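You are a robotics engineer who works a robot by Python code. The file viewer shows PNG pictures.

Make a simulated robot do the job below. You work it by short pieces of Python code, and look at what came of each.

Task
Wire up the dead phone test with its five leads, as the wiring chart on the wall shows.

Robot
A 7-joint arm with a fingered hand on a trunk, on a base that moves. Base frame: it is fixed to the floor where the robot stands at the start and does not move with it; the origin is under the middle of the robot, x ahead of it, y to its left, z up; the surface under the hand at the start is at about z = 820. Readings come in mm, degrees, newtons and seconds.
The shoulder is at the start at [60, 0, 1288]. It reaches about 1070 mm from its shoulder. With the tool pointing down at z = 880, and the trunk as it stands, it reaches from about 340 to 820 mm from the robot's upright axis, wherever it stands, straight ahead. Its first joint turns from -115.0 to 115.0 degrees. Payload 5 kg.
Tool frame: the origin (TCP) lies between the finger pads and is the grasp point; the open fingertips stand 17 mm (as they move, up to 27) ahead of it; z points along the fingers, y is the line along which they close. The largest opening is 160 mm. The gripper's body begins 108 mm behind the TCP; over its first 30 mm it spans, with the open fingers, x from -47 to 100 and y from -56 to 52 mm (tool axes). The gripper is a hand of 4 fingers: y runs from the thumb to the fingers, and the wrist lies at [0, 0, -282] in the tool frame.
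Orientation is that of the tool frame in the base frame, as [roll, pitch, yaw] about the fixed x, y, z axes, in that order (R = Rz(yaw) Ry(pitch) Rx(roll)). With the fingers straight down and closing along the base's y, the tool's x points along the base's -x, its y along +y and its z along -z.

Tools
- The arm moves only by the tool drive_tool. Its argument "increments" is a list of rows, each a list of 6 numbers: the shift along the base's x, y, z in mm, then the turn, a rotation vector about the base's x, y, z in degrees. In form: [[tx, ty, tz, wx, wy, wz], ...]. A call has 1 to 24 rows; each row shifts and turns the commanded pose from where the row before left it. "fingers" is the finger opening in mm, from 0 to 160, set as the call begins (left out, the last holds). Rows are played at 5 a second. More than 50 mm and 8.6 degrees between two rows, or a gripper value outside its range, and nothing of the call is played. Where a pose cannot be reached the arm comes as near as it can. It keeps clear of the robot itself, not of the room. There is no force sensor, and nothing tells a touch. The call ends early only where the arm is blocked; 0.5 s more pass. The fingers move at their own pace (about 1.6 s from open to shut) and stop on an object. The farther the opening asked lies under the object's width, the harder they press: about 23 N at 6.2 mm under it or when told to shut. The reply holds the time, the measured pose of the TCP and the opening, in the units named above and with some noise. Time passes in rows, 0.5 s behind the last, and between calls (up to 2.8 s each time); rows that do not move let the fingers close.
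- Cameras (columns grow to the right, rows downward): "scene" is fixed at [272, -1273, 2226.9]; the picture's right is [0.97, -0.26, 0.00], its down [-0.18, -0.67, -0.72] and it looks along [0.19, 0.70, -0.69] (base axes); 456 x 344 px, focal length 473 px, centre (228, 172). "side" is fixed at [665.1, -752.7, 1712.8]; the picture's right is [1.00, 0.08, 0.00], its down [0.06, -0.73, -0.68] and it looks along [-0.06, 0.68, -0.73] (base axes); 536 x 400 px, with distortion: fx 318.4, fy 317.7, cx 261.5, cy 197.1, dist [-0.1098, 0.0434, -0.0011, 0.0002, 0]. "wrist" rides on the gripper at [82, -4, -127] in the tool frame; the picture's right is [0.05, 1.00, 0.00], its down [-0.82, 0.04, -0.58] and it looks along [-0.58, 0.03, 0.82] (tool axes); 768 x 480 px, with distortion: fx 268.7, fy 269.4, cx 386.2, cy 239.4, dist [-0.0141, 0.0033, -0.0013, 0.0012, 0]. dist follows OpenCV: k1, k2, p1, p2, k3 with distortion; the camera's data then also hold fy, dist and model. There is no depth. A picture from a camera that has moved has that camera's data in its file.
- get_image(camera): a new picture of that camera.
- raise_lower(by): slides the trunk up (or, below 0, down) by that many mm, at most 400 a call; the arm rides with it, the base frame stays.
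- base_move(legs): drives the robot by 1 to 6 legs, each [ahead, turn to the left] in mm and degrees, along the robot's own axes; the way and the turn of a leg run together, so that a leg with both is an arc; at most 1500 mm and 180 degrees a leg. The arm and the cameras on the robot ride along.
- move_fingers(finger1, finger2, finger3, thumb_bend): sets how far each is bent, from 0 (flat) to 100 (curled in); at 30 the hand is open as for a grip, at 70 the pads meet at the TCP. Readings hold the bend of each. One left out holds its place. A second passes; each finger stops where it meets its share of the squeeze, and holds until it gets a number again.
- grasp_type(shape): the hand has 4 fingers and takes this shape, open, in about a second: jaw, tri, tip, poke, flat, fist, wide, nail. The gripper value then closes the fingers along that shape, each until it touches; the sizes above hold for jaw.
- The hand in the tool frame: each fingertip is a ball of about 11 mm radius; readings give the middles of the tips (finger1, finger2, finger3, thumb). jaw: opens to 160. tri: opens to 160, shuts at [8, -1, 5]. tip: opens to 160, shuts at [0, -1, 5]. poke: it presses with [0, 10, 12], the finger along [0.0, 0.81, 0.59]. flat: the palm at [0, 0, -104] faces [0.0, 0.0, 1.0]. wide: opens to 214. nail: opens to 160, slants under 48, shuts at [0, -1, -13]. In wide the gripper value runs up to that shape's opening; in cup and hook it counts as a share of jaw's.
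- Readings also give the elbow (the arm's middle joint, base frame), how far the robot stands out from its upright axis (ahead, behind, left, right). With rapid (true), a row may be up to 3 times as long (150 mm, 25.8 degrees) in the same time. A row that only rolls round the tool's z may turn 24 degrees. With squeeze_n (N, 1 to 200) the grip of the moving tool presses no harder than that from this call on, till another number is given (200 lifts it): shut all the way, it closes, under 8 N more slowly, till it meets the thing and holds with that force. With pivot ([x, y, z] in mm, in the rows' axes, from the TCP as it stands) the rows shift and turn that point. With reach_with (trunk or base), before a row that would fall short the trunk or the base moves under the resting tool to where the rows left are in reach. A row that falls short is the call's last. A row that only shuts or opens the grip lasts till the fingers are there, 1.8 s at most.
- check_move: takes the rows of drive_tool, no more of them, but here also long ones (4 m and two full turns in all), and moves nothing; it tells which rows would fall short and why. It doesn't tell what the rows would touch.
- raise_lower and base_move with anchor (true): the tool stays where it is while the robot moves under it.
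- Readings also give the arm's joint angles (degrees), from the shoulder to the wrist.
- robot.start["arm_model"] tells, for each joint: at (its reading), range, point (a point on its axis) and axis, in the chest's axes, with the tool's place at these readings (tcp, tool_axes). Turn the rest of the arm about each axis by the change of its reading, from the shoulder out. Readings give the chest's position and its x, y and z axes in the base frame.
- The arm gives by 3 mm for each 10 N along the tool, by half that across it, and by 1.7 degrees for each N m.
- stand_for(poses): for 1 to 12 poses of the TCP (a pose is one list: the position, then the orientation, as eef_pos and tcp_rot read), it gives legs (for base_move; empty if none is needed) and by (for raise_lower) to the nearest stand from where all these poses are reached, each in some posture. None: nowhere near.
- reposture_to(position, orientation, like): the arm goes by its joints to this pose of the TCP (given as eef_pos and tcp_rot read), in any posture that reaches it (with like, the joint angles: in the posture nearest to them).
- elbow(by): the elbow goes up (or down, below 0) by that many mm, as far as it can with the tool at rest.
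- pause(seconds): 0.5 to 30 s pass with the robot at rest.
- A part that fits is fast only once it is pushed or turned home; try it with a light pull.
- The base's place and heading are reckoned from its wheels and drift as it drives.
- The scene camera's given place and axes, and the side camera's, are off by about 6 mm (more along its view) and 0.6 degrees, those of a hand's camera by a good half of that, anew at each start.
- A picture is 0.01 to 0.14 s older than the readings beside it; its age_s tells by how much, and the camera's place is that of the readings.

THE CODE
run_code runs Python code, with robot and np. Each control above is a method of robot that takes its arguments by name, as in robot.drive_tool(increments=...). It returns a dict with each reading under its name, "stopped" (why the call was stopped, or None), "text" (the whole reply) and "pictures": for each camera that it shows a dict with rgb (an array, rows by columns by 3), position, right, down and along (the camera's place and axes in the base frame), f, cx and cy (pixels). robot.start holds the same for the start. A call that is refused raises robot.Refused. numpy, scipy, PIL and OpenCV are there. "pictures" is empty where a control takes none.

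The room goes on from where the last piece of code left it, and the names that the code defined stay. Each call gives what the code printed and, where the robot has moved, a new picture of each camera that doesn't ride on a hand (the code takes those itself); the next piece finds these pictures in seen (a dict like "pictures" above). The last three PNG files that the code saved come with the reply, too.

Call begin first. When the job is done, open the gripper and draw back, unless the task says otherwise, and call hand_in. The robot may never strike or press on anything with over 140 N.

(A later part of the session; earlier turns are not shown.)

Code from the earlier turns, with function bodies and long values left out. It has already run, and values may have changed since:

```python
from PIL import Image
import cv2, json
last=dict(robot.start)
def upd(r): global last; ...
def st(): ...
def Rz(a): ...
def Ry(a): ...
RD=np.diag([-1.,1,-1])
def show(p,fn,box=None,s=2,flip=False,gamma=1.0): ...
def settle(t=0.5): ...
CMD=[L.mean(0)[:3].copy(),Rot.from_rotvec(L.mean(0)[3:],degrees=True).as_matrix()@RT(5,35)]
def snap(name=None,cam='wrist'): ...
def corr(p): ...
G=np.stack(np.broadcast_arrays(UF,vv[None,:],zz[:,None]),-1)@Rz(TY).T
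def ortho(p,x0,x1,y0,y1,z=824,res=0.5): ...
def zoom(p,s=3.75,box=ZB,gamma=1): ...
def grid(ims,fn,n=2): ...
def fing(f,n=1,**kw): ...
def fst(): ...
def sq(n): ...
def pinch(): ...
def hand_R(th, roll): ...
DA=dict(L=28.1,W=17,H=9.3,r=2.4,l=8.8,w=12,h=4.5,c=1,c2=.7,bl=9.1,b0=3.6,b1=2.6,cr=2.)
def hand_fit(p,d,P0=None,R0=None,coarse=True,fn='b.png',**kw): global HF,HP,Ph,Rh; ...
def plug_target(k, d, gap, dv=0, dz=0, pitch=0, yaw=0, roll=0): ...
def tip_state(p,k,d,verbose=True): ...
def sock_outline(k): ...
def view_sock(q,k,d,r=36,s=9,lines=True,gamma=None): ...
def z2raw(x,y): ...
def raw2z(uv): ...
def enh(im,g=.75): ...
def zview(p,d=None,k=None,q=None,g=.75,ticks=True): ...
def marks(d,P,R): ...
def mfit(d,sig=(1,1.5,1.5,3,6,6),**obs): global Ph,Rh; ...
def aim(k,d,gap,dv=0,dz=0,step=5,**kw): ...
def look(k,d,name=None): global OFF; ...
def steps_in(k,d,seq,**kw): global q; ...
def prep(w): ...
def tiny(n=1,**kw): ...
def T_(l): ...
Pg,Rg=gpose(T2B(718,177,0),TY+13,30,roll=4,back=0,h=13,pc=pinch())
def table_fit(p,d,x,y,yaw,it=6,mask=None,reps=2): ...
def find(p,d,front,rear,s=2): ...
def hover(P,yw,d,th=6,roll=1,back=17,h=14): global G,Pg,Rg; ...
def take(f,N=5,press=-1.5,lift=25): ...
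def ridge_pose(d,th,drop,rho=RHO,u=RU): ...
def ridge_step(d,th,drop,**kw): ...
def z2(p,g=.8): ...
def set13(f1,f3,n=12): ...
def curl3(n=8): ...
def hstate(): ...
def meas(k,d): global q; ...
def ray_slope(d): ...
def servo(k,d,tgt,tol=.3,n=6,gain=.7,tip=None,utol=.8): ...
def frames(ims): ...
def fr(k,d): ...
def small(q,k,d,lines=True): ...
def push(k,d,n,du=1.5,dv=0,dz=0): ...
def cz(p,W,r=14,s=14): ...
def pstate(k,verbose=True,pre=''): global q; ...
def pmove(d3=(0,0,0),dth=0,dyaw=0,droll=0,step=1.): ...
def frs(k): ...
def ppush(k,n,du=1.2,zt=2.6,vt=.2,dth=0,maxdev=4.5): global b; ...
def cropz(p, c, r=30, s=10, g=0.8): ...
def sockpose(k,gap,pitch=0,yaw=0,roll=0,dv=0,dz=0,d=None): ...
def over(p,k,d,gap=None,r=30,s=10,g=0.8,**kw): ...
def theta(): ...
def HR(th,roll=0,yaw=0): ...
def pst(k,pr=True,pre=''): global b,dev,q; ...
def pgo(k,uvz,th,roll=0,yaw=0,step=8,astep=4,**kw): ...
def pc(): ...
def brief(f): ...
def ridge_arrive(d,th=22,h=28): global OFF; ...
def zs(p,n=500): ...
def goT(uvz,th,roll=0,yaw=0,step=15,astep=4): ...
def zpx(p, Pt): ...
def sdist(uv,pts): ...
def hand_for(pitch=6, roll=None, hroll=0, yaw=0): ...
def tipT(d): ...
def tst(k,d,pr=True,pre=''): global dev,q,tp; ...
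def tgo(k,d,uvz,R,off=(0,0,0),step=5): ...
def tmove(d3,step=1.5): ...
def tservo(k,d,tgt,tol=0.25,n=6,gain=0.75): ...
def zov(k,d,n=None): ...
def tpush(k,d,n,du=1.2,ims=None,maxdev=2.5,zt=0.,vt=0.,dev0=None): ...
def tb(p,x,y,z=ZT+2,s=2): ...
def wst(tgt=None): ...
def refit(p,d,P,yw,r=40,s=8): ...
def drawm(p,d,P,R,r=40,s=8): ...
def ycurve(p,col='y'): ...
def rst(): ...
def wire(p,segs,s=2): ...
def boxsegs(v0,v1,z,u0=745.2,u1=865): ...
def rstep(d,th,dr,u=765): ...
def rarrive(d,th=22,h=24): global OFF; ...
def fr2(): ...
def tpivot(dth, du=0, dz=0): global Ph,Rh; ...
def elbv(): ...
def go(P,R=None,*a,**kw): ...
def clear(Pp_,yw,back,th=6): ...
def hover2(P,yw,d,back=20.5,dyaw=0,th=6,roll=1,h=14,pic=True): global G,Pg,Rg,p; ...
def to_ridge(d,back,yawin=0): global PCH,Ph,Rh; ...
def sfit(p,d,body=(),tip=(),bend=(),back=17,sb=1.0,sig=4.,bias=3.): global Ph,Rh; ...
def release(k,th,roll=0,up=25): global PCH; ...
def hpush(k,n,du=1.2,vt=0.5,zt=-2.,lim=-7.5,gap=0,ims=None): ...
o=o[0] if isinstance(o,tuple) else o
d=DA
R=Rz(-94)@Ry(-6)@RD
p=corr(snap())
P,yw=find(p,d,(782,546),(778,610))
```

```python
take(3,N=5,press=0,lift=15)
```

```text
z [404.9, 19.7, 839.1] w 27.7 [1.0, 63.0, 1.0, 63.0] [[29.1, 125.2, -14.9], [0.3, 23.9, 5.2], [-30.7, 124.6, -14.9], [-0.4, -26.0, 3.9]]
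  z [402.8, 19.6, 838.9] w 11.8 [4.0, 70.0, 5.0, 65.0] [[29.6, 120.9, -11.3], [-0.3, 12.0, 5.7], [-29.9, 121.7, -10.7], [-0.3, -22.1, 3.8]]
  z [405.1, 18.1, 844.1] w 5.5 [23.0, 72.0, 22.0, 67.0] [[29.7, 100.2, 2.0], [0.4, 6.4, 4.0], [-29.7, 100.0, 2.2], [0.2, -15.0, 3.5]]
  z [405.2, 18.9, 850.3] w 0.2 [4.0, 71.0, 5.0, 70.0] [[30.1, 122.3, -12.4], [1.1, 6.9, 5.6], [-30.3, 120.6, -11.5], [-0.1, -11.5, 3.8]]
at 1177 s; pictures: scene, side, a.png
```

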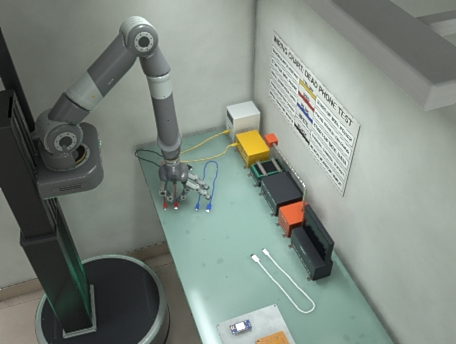

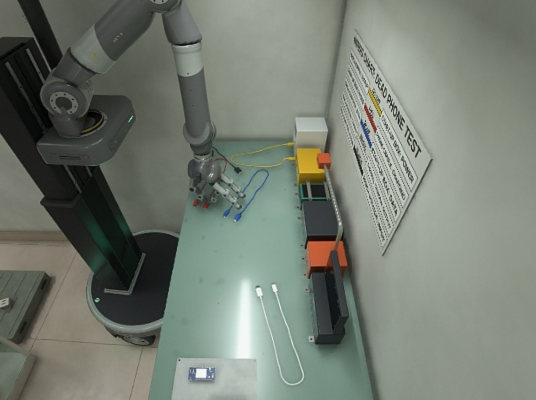

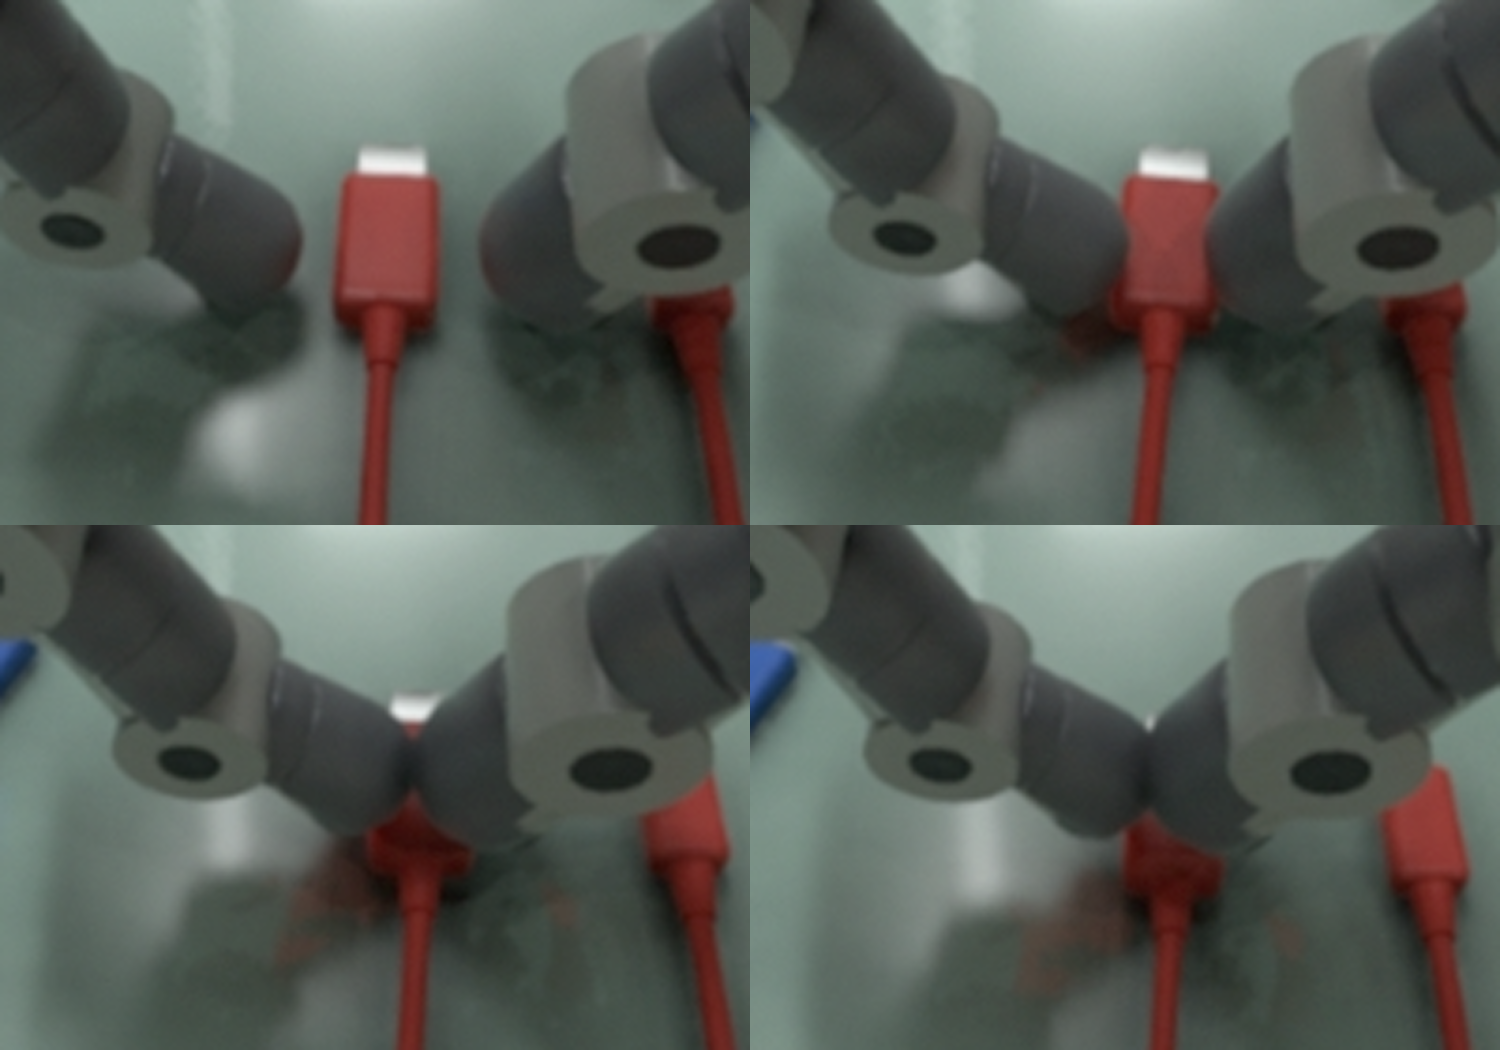

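```python
go(Pg+[0,0,60],Rg,step=15)
def f24(pre=''): 
    f=np.array(last['fingertips']); print(pre,last['t'],last['bend'],f[1],f[3],'gap %.1f'%(np.linalg.norm(f[1]-f[3])-24))
sq(200); upd(robot.grasp_type(shape='nail')); fing(17,n=2); f24('nail')
sq(16); ims=[]
for i in range(3): upd(robot.move_fingers(finger3=100)); f24('curl')
ims.append(zoom(snap()))
for i in range(3): upd(robot.move_fingers(finger2=67,thumb_bend=66)); f24('conv'); ims.append(zoom(snap()))
grid(ims,'a.png')
```

```text
nail 1183.5 [1.0, 72.0, 3.0, 56.0] [ -0.4  18.  -11.9] [ -0.3 -21.4 -14.2] gap 15.5
curl 1185.1 [2.0, 71.0, 26.0, 56.0] [  0.4  19.  -11.7] [ -0.3 -21.4 -14.2] gap 16.5
curl 1186.4 [2.0, 71.0, 42.0, 57.0] [  0.4  19.  -11.7] [ -0.3 -21.4 -14.2] gap 16.5
curl 1187.7 [2.0, 71.0, 59.0, 56.0] [  0.4  19.  -11.7] [  0.5 -20.5 -13.5] gap 15.5
conv 1189.0 [2.0, 75.0, 77.0, 66.0] [ 0.7  5.4 -6.7] [  0.  -14.9   0.2] gap -2.5
conv 1190.3 [2.0, 72.0, 84.0, 66.0] [-0.3  9.1  0.2] [ -0.8 -21.2   4.6] gap 6.6
conv 1191.6 [2.0, 67.0, 89.0, 66.0] [ 0.  16.6  7. ] [ -0.8 -21.2   4.6] gap 13.9
at 1192 s; pictures: scene, side, a.png
```

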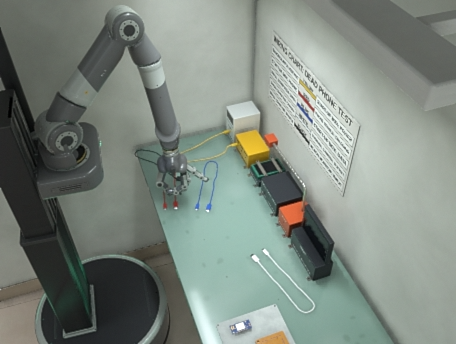

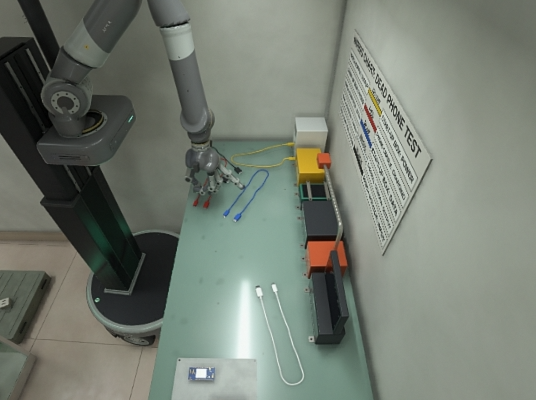

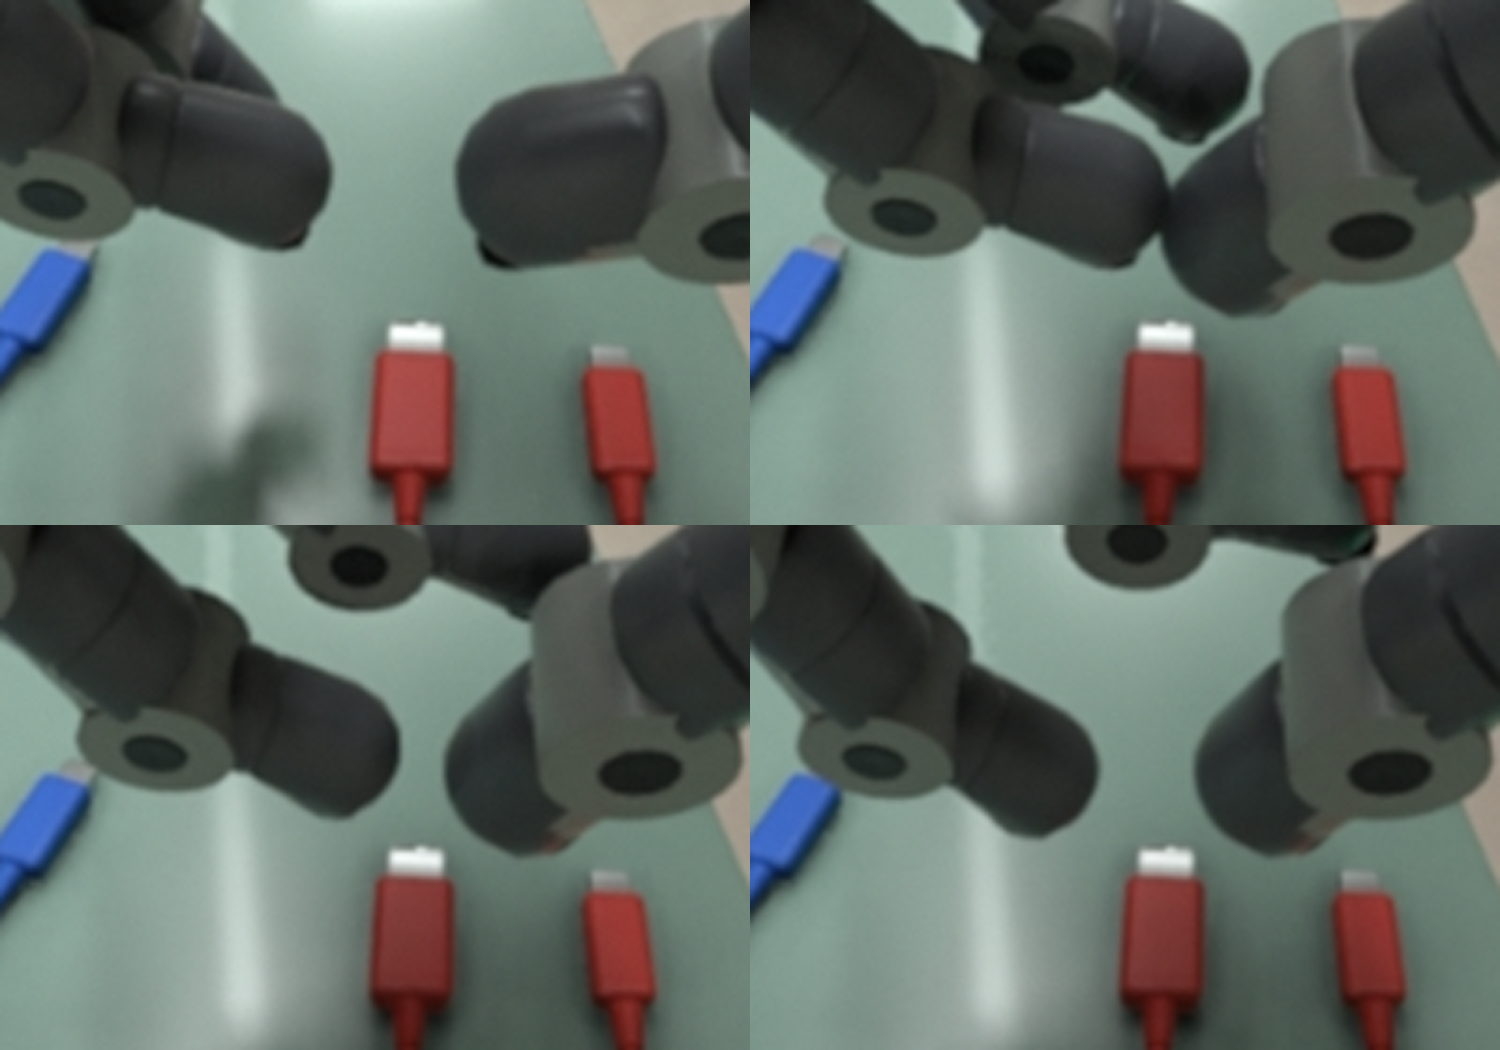

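```python
sq(200); upd(robot.grasp_type(shape='nail')); fing(25,n=2); settle(); fst()
p=corr(snap()); P,yw,e=table_fit(p,d,G['P'][0],G['P'][1],G['yaw']); print(P,yw,e)
hover2(P,yw,d,back=21,roll=0)
```

```text
z [403.5, 19.8, 894.9] w 25.0 [2.0, 69.0, 3.0, 54.0] [[30.7, 123.6, -15.1], [0.1, 24.0, -11.7], [-29.9, 121.8, -13.2], [-0.5, -25.3, -13.9]]
[407.85  -3.75 825.55] -95.36579409579377 6.804659505604879
seen [407.3 -39.5 825.6] -102.2 e 5.5 shift [ 1.3 -0.1  0. ] off [ 2.6 -1.9 -2.8]
t 1199.3 pos [410.5, 15.6, 831.4] rot [179.9, 6.2, 85.0] w 25.2 J [-16.1, 49.8, -8.4, 131.0, 20.1, 1.3, -5.2] elb [373.8, 84.7, 1505.7] chest [-0.3, 0.8, 1282.6]
at 1199 s; pictures: scene, side, b.png, w.png
```

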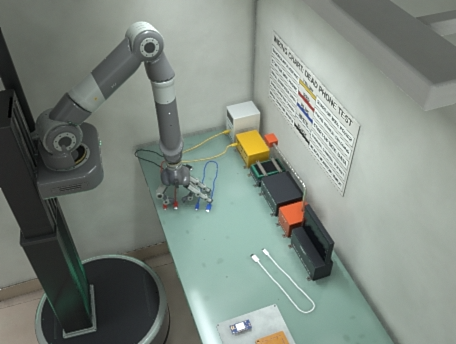

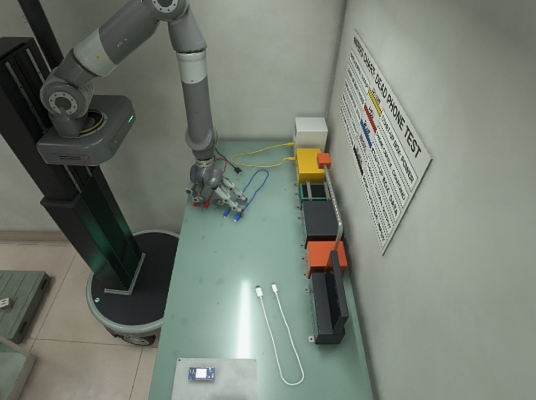

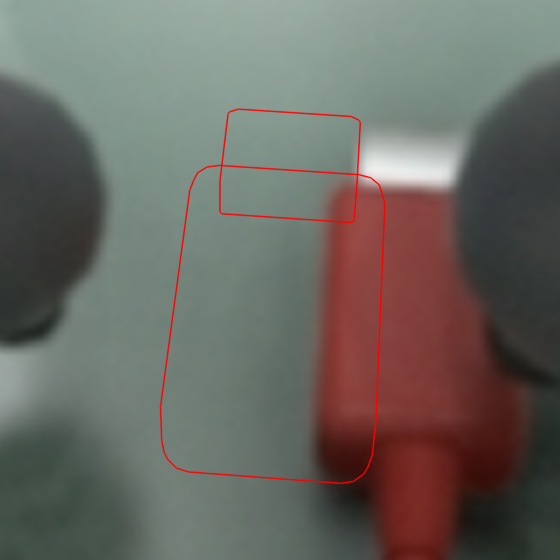

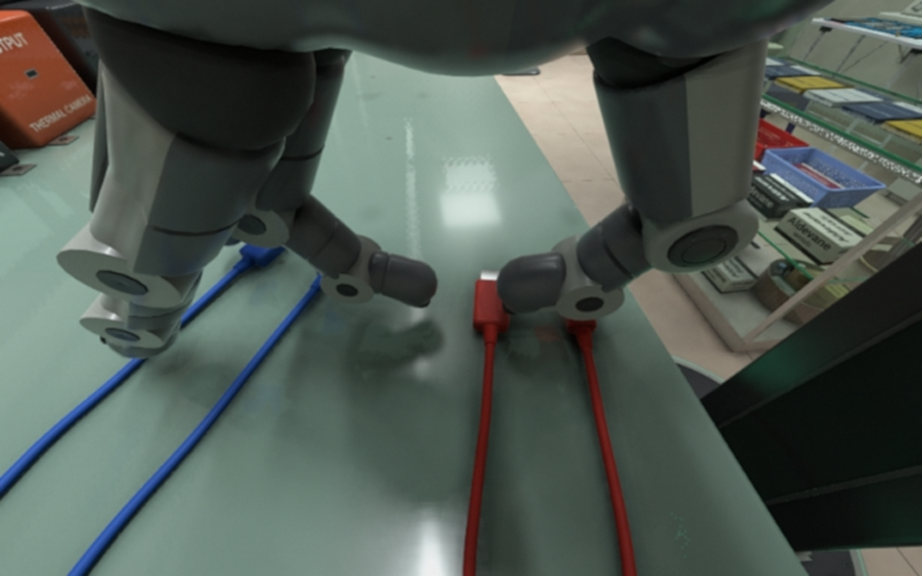

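```python
P0=G['P']-Rz(G['yaw'])[:,1]*12.5-Rz(G['yaw'])[:,0]*1.5
go(CMD[0]-Rz(G['yaw'])[:,1]*12.5+[0,0,10],CMD[1],step=8); settle()
p=corr(snap()); P,yw,e=table_fit(p,d,P0[0],P0[1],G['yaw']); print(P,yw,e)
hover2(P,yw,d,back=21,roll=0)
```

```text
[397.35  -1.93 825.55] -96.92494968882785 4.767842588825916
seen [395.5 -37.6 825.6] -102.0 e 4.2 shift [-0.1 -1.   0. ] off [ 1.5 -0.8  0.2]
t 1202.9 pos [399.8, 18.5, 832.3] rot [179.9, 6.2, 83.6] w 25.2 J [-16.2, 49.5, -7.8, 132.6, 21.2, -0.1, -3.7] elb [369.5, 82.7, 1503.9] chest [-0.2, 0.8, 1282.6]
at 1203 s; pictures: scene, side, b.png, w.png
```

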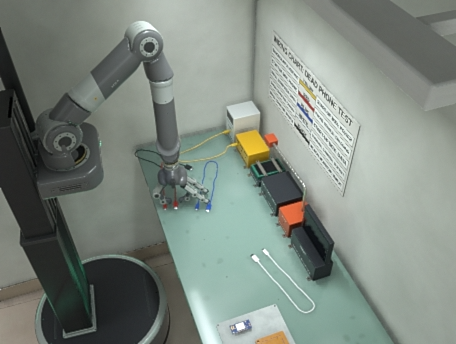

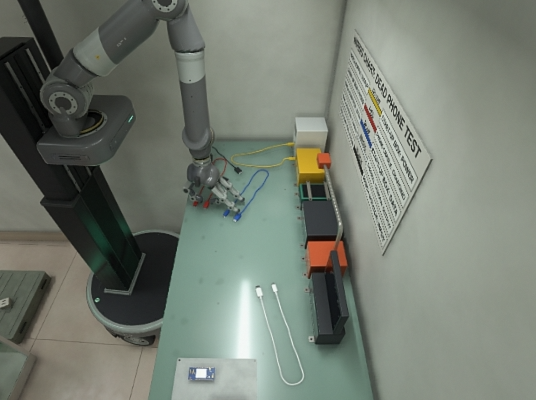

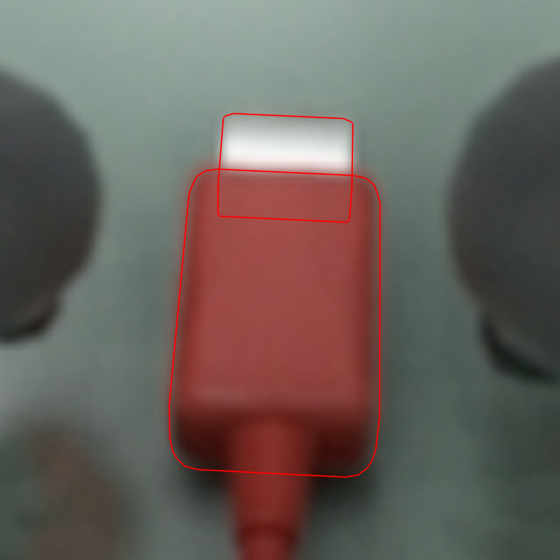

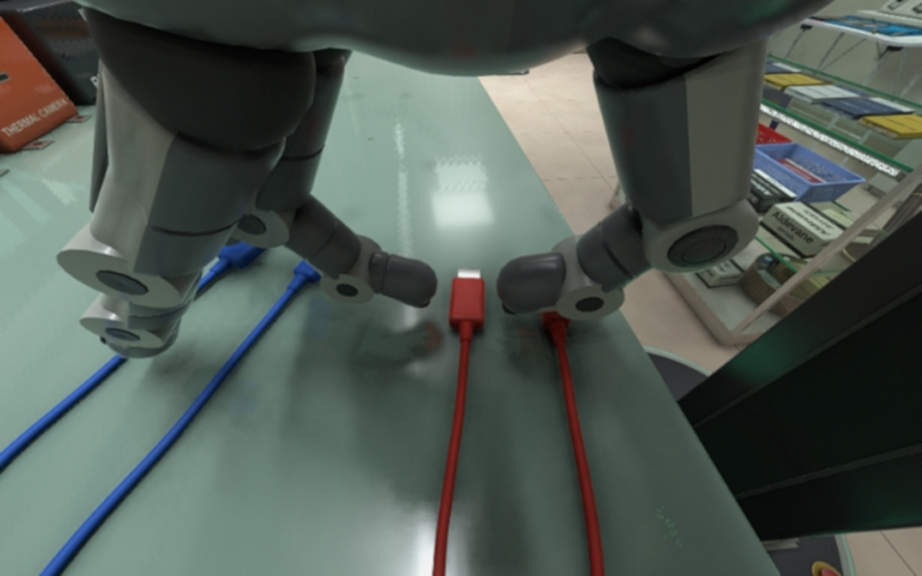

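```python
take(3,N=5,press=-1,lift=25); show(corr(snap()),'w.png',None,1.2,True)
```

```text
go err [1.7  0.37 3.95] [-0.23  0.63  0.53]
  z [400.0, 17.9, 822.7] w 25.3 [2.0, 69.0, 1.0, 54.0] [[30.3, 124.6, -15.6], [0.1, 24.0, -11.7], [-29.8, 124.4, -14.7], [0.6, -24.6, -15.2]]
  z [401.2, 17.3, 822.3] w 11.6 [10.0, 73.0, 7.0, 57.0] [[29.4, 115.0, -7.5], [-0.5, 14.1, -12.5], [-30.5, 118.2, -9.8], [0.6, -20.1, -14.5]]
  z [400.9, 19.0, 826.6] w 9.3 [16.0, 73.0, 19.0, 57.0] [[30.3, 107.8, -2.8], [-0.5, 14.1, -12.5], [-30.2, 104.3, 1.2], [0.1, -18.9, -13.4]]
  z [399.0, 18.4, 844.4] w 9.3 [21.0, 73.0, 19.0, 57.0] [[30.2, 101.7, 2.3], [-0.5, 14.1, -12.5], [-30.2, 104.3, 1.2], [0.1, -18.9, -13.4]]
at 1211 s; pictures: scene, side, a.png, w.png
```

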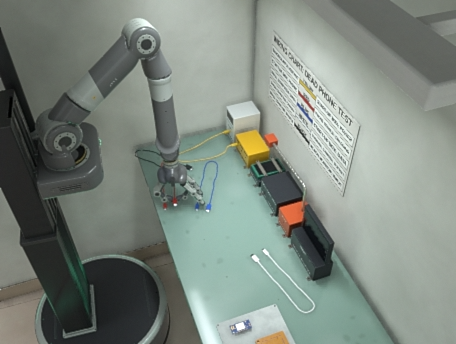

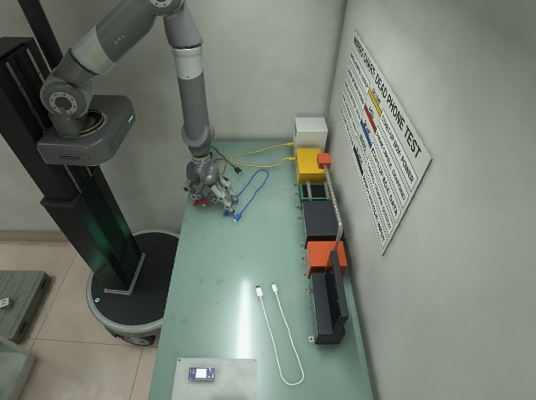

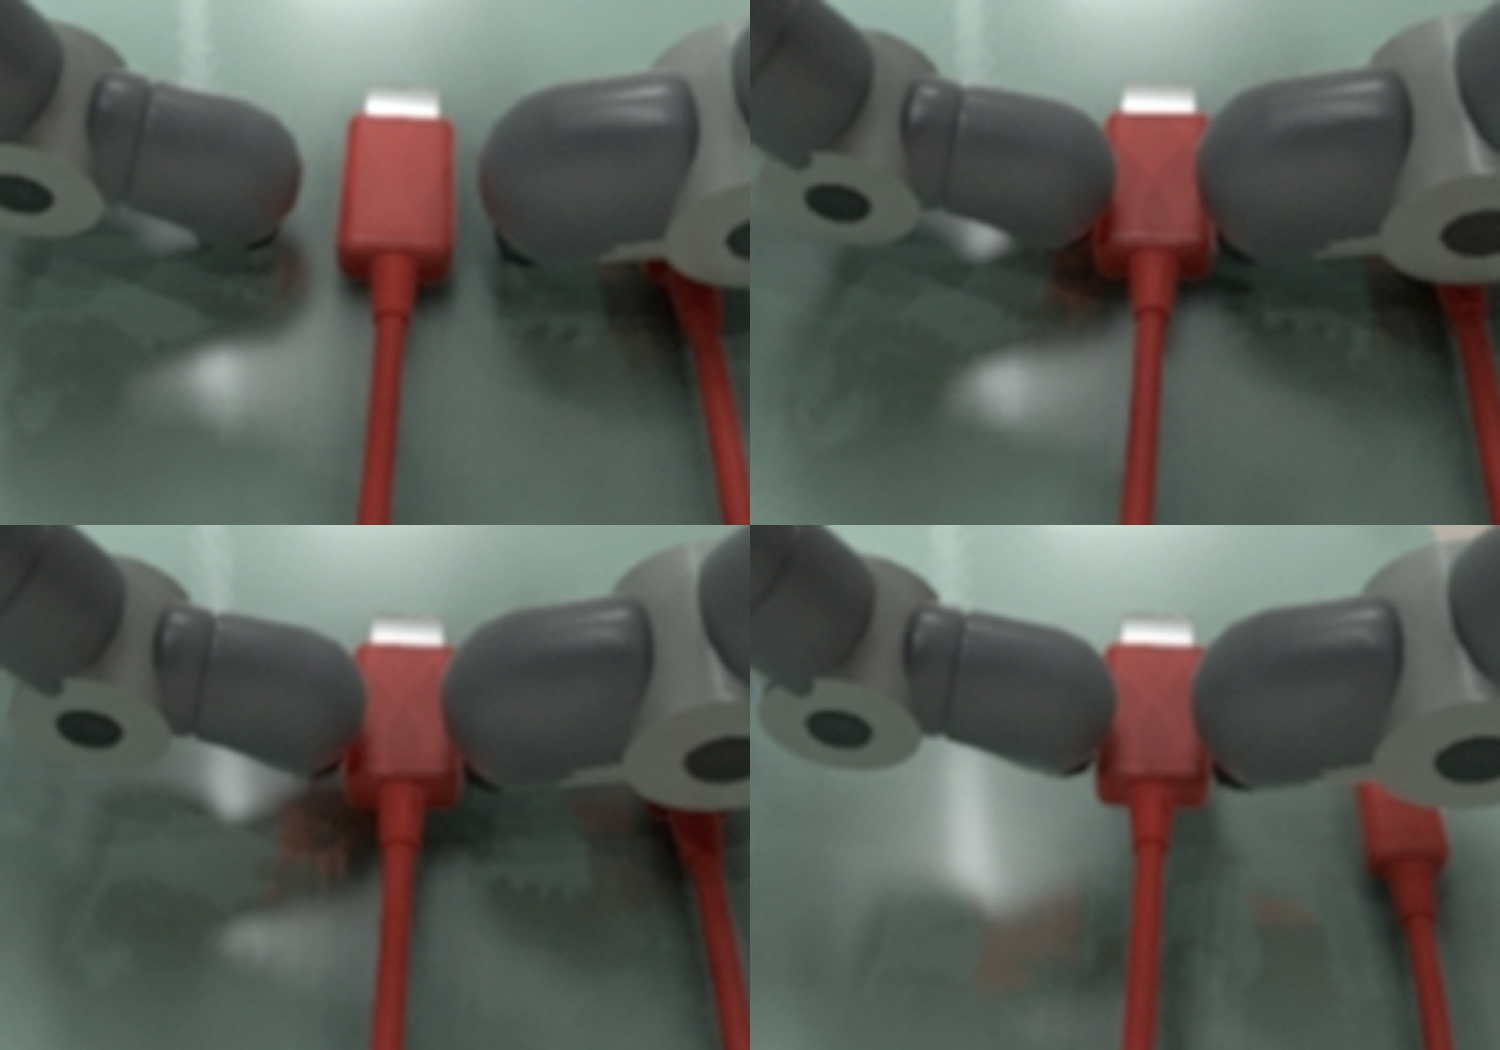

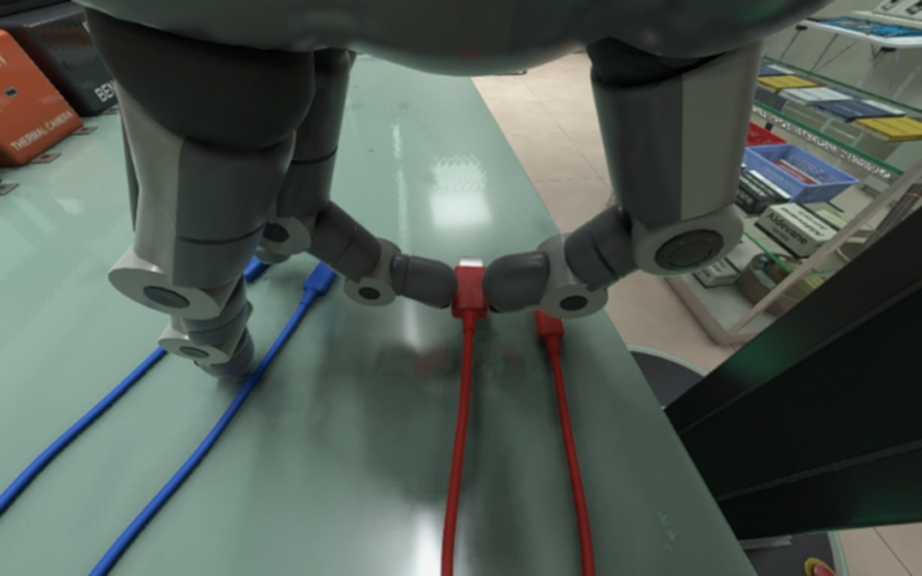

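```python
to_ridge(d,21); Rh=hand_R(6,0); Ph=pinch()+Rh@np.array([21,0,-9.]); 
goT((410,-10,900),6,0,-100,step=15); 
goT((450,20,950),6,0,-70,step=15); settle(); fst(); st()
show(corr(snap()),'w.png',None,1.2,True)
def sc(fn='a.png',box=(170,120,390,400),s=4):
    im=Image.fromarray(robot.get_image(camera='side')['pictures']['side']['rgb']).crop(box); im.resize((im.width*s,im.height*s),Image.LANCZOS).save(fn)
sc(box=(170,110,340,260),s=5)
```

```text
z [449.6, 59.1, 933.7] w 9.3 [22.0, 73.0, 19.0, 57.0] [[30.2, 101.7, 2.3], [-0.5, 14.1, -12.5], [-30.2, 104.3, 1.2], [0.1, -18.9, -13.4]]
t 1214.9 pos [449.6, 59.1, 933.7] rot [179.7, 6.4, 115.0] w 9.3 J [-25.9, 34.1, -14.0, 131.8, 2.6, 15.7, -21.0] elb [288.8, 101.9, 1584.1] chest [0.2, -0.0, 1282.8]
at 1215 s; pictures: scene, side, w.png, a.png
```

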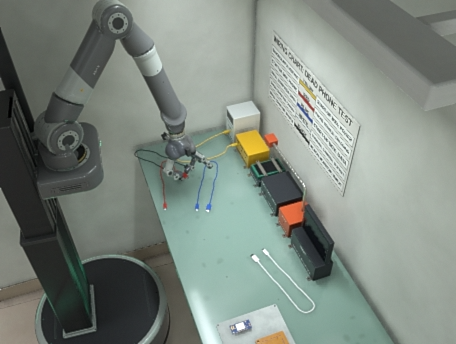

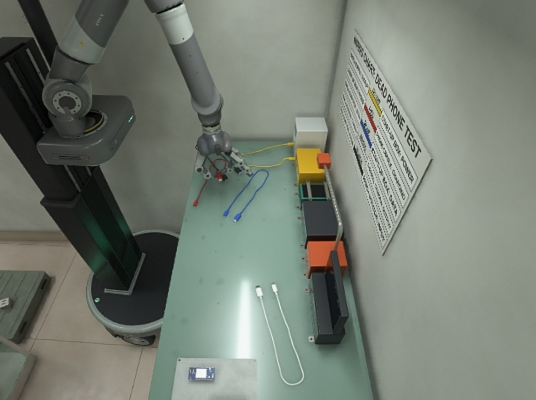

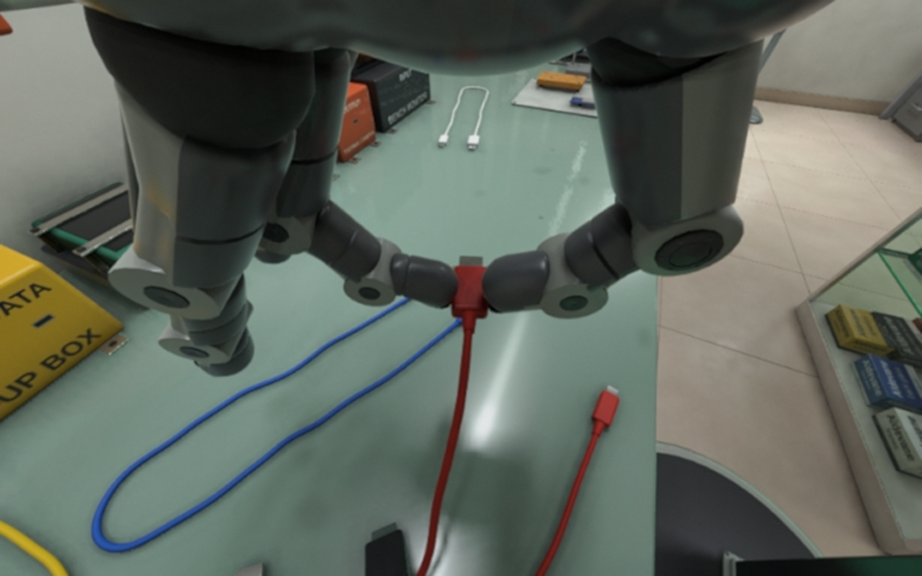

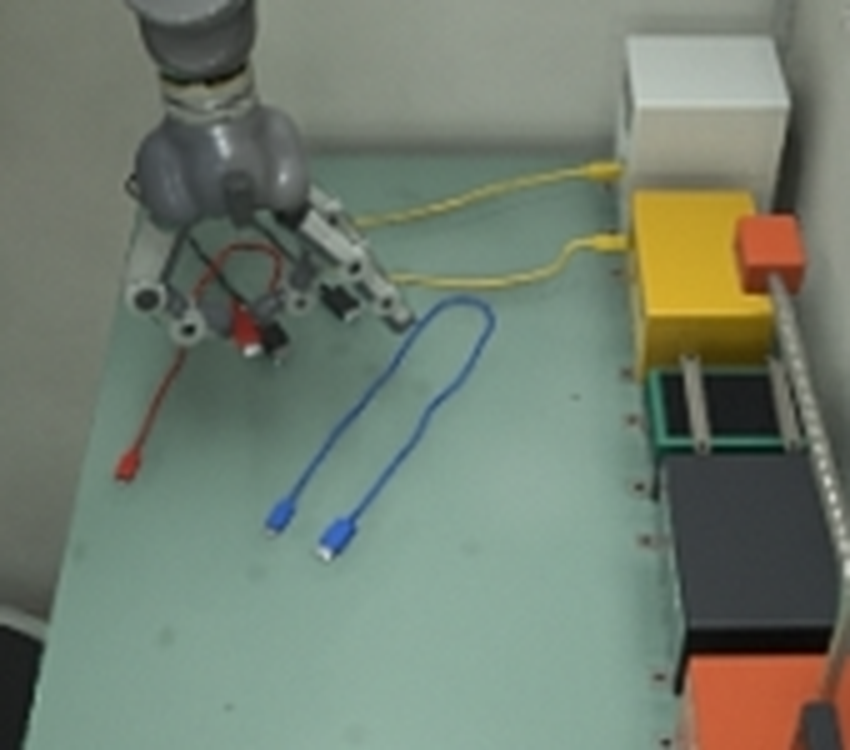

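```python
goT((540,50,1000),10,0,-40,step=15); settle(); fst(); st()
sc('b.png',box=(170,110,340,260),s=5)
goT((620,130,1005),16,8,-15,step=15); settle(); fst(); st()
show(corr(snap()),'w.png',None,1.2,True)
sc(box=(170,110,340,260),s=5)
```

```text
z [536.8, 98.7, 984.8] w 9.3 [22.0, 73.0, 19.0, 57.0] [[30.2, 101.7, 2.3], [-0.5, 14.1, -12.5], [-30.2, 104.3, 1.2], [0.1, -18.9, -13.4]]
t 1217.4 pos [536.8, 98.7, 984.8] rot [179.7, 10.2, 145.2] w 9.3 J [-26.3, 31.9, -11.7, 120.9, -10.8, 24.5, -40.6] elb [274.3, 97.2, 1590.8] chest [0.2, 0.1, 1283.4]
  z [611.9, 189.0, 992.4] w 9.3 [22.0, 73.0, 19.0, 57.0] [[30.2, 101.7, 2.3], [-0.5, 14.1, -12.5], [-30.2, 104.3, 1.2], [0.1, -18.9, -13.4]]
t 1220.0 pos [611.9, 189.0, 992.4] rot [171.5, 16.0, 167.7] w 9.3 J [-17.5, 35.6, 2.2, 113.0, -13.2, 15.7, -55.1] elb [303.3, 78.9, 1570.3] chest [0.1, 0.1, 1283.4]
at 1220 s; pictures: scene, side, b.png, w.png, a.png
```

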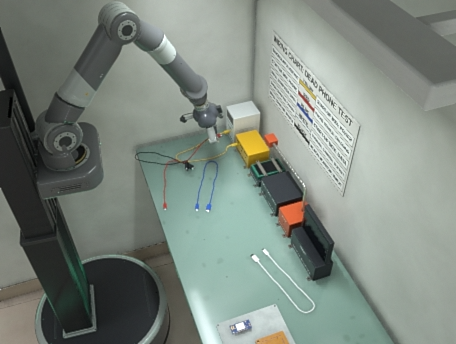

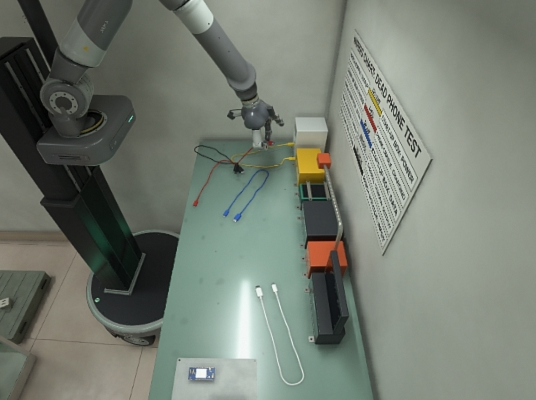

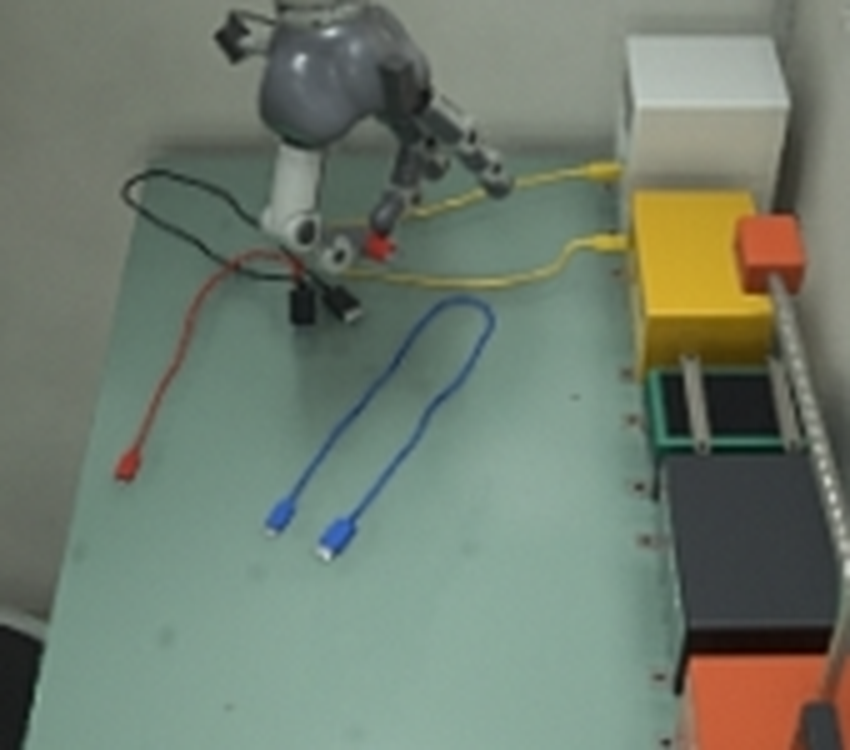

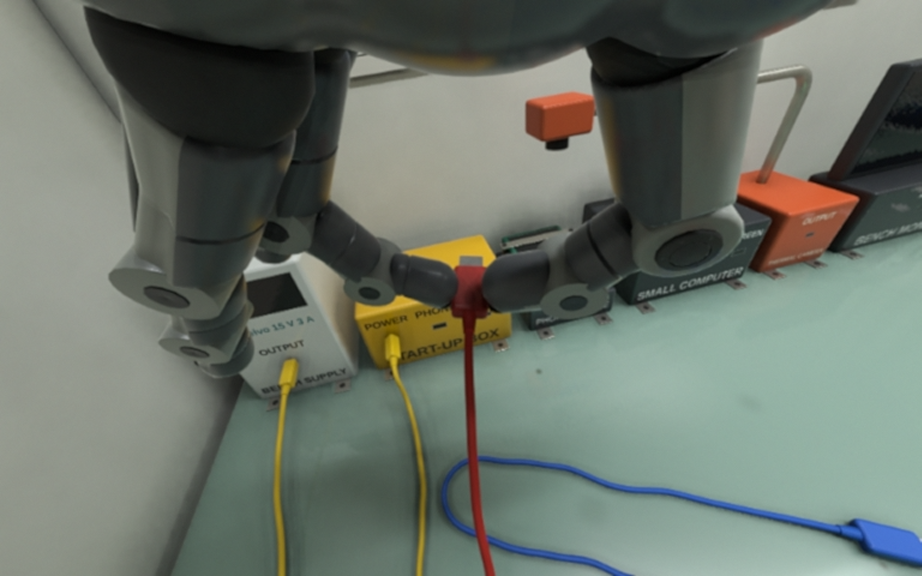

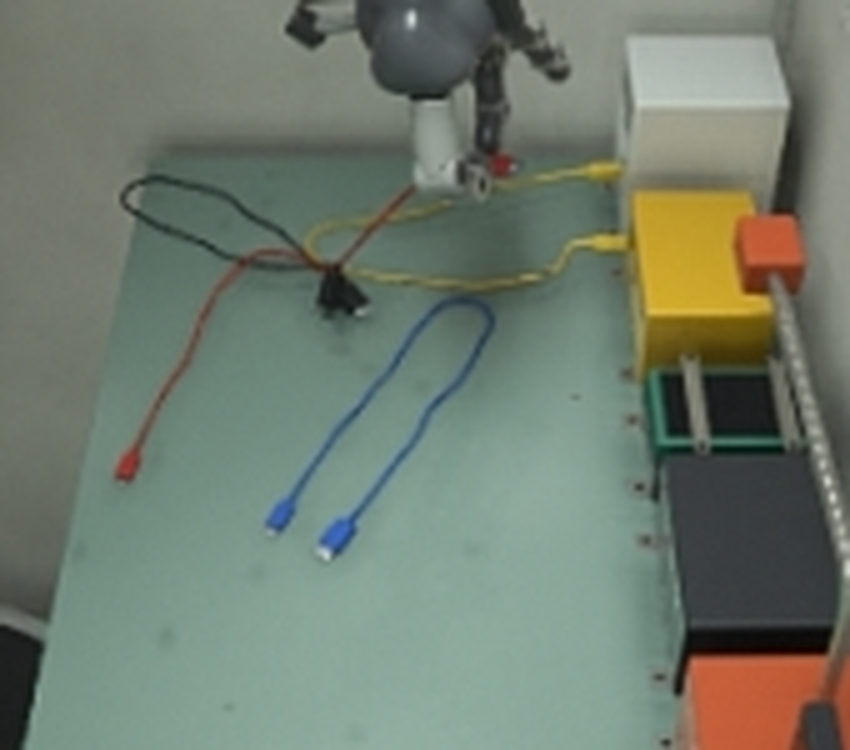

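```python
goT((670,215,1005),22,roll=20); goT((715,228,1005),22,roll=35); settle(); fst()
RV,RZ,RHO=242.6,971.1,35; CP=np.array([-21,0,0.])
qq=rarrive(d,h=26); st()
Image.fromarray(zview(qq,d)).save('b.png'); show(qq,'w.png',None,1.2,True); sc(box=(170,110,340,260),s=5)
```

```text
z [699.3, 296.4, 995.6] w 9.3 [22.0, 73.0, 19.0, 57.0] [[30.2, 101.7, 2.3], [-0.5, 14.1, -12.5], [-30.2, 104.3, 1.2], [0.1, -18.9, -13.4]]
OFF [ 0.93 -0.28 -0.87] 15
t 1225.7 pos [747.6, 299.4, 985.4] rot [142.8, 18.3, 171.9] w 9.3 J [16.0, 63.7, 43.7, 88.1, -19.4, 15.3, -78.8] elb [412.6, -74.4, 1428.7] chest [0.2, -0.0, 1283.4]
at 1226 s; pictures: scene, side, b.png, w.png, a.png
```

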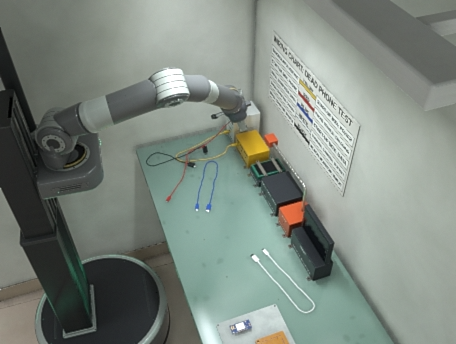

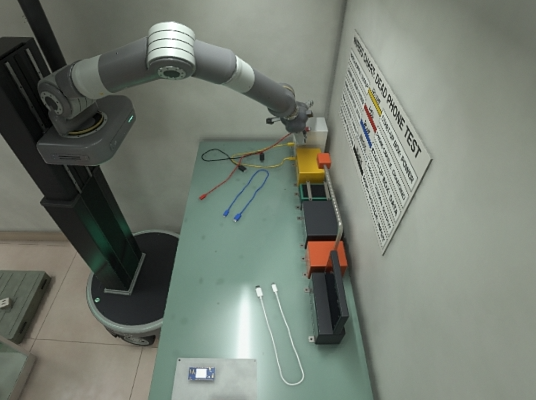

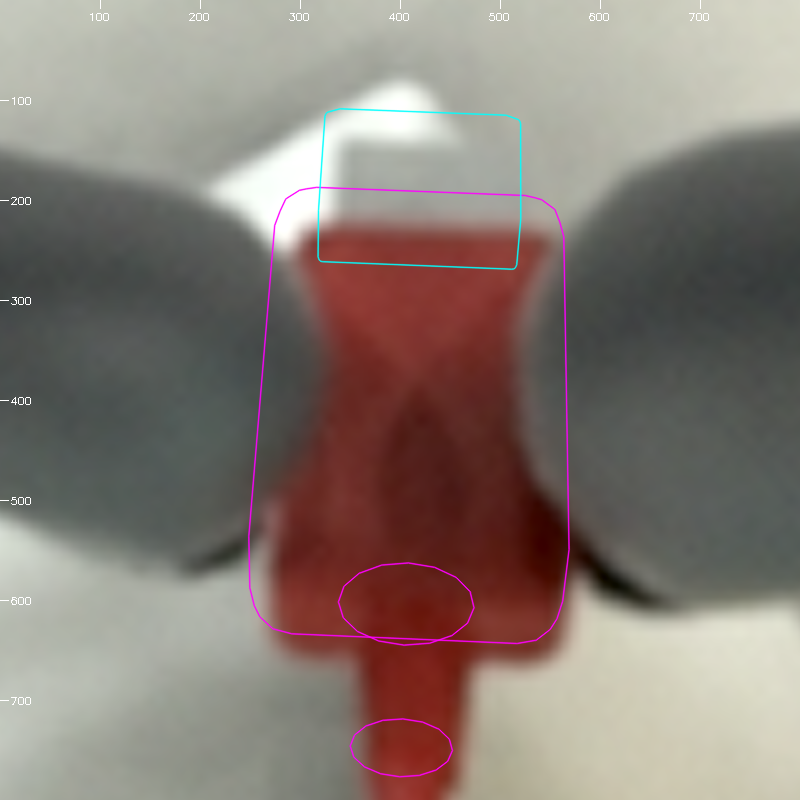

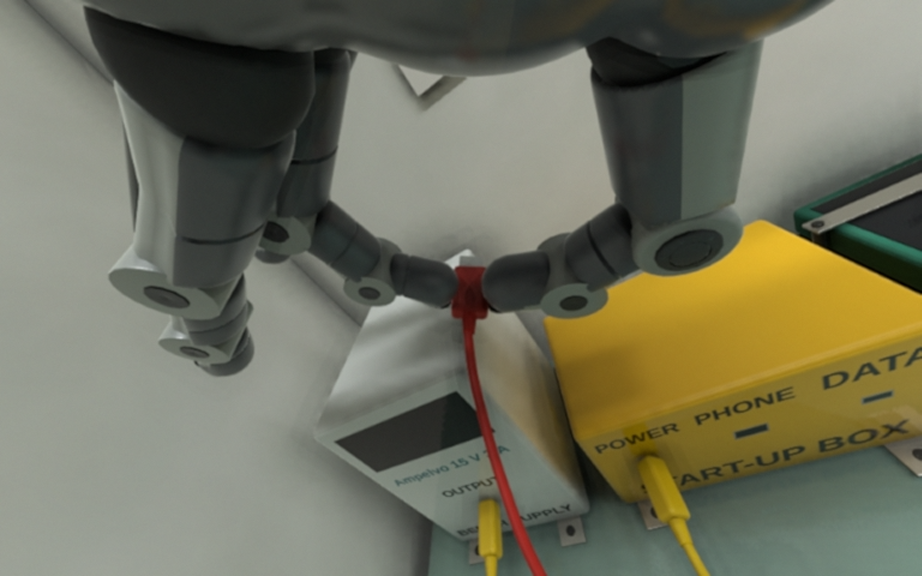

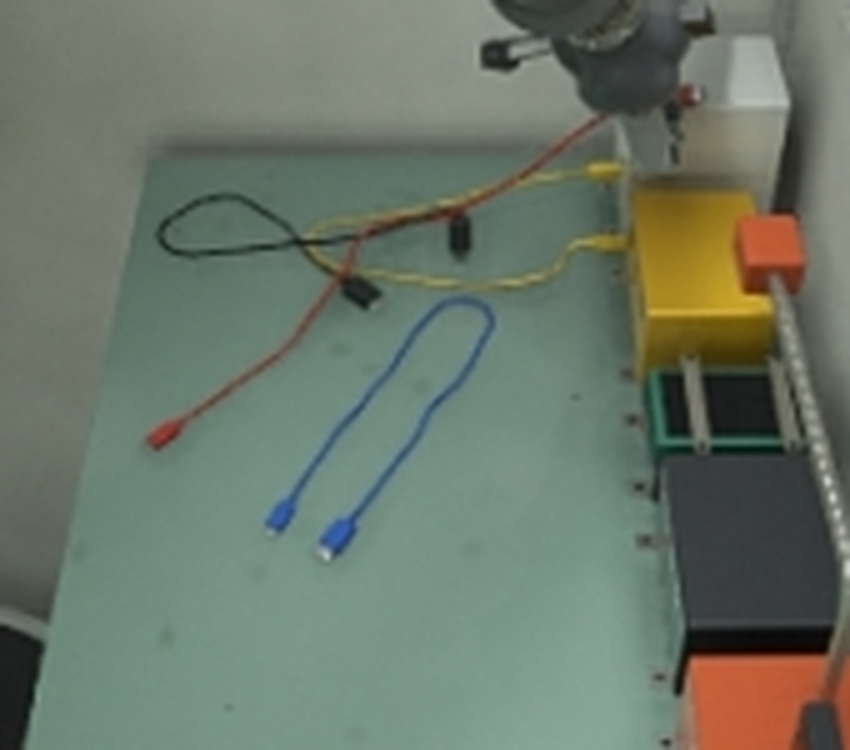

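```python
ims=[]
for dr in (15,11,8,5):
    p=rstep(d,20,dr); ims.append(cv2.resize(zview(p,d),(400,400),interpolation=cv2.INTER_AREA))
Image.fromarray(np.hstack(ims)).save('a.png'); fst()
```

```text
th 20 drop 15 actual [ 0.38 -0.3  14.8 ] n 15 9.3 [-0.5, 14.1, -12.5] [0.1, -18.9, -13.4]
th 20 drop 11 actual [ 1.04 -0.74 12.5 ] n 14 9.5 [-0.5, 14.1, -12.5] [0.1, -18.9, -13.4]
go err [ 4.34 -2.81 -0.01] [ 0.16 -0.35  0.15]
th 20 drop 8 actual [ 1.91 -0.67 11.07] n 14 9.1 [-0.5, 14.1, -12.5] [0.1, -18.9, -13.4]
go err [ 3.09 -4.42  2.05] [ 0.15 -0.45  0.05]
th 20 drop 5 actual [ 2.24 -0.79 10.13] n 14 9.5 [-0.5, 14.1, -12.5] [0.1, -18.9, -13.4]
  z [747.1, 307.2, 972.7] w 9.5 [23.0, 73.0, 22.0, 57.0] [[30.3, 100.8, 2.4], [-0.5, 14.1, -12.5], [-29.3, 101.5, 2.1], [0.1, -18.9, -13.4]]
at 1231 s; pictures: scene, side, a.png
```

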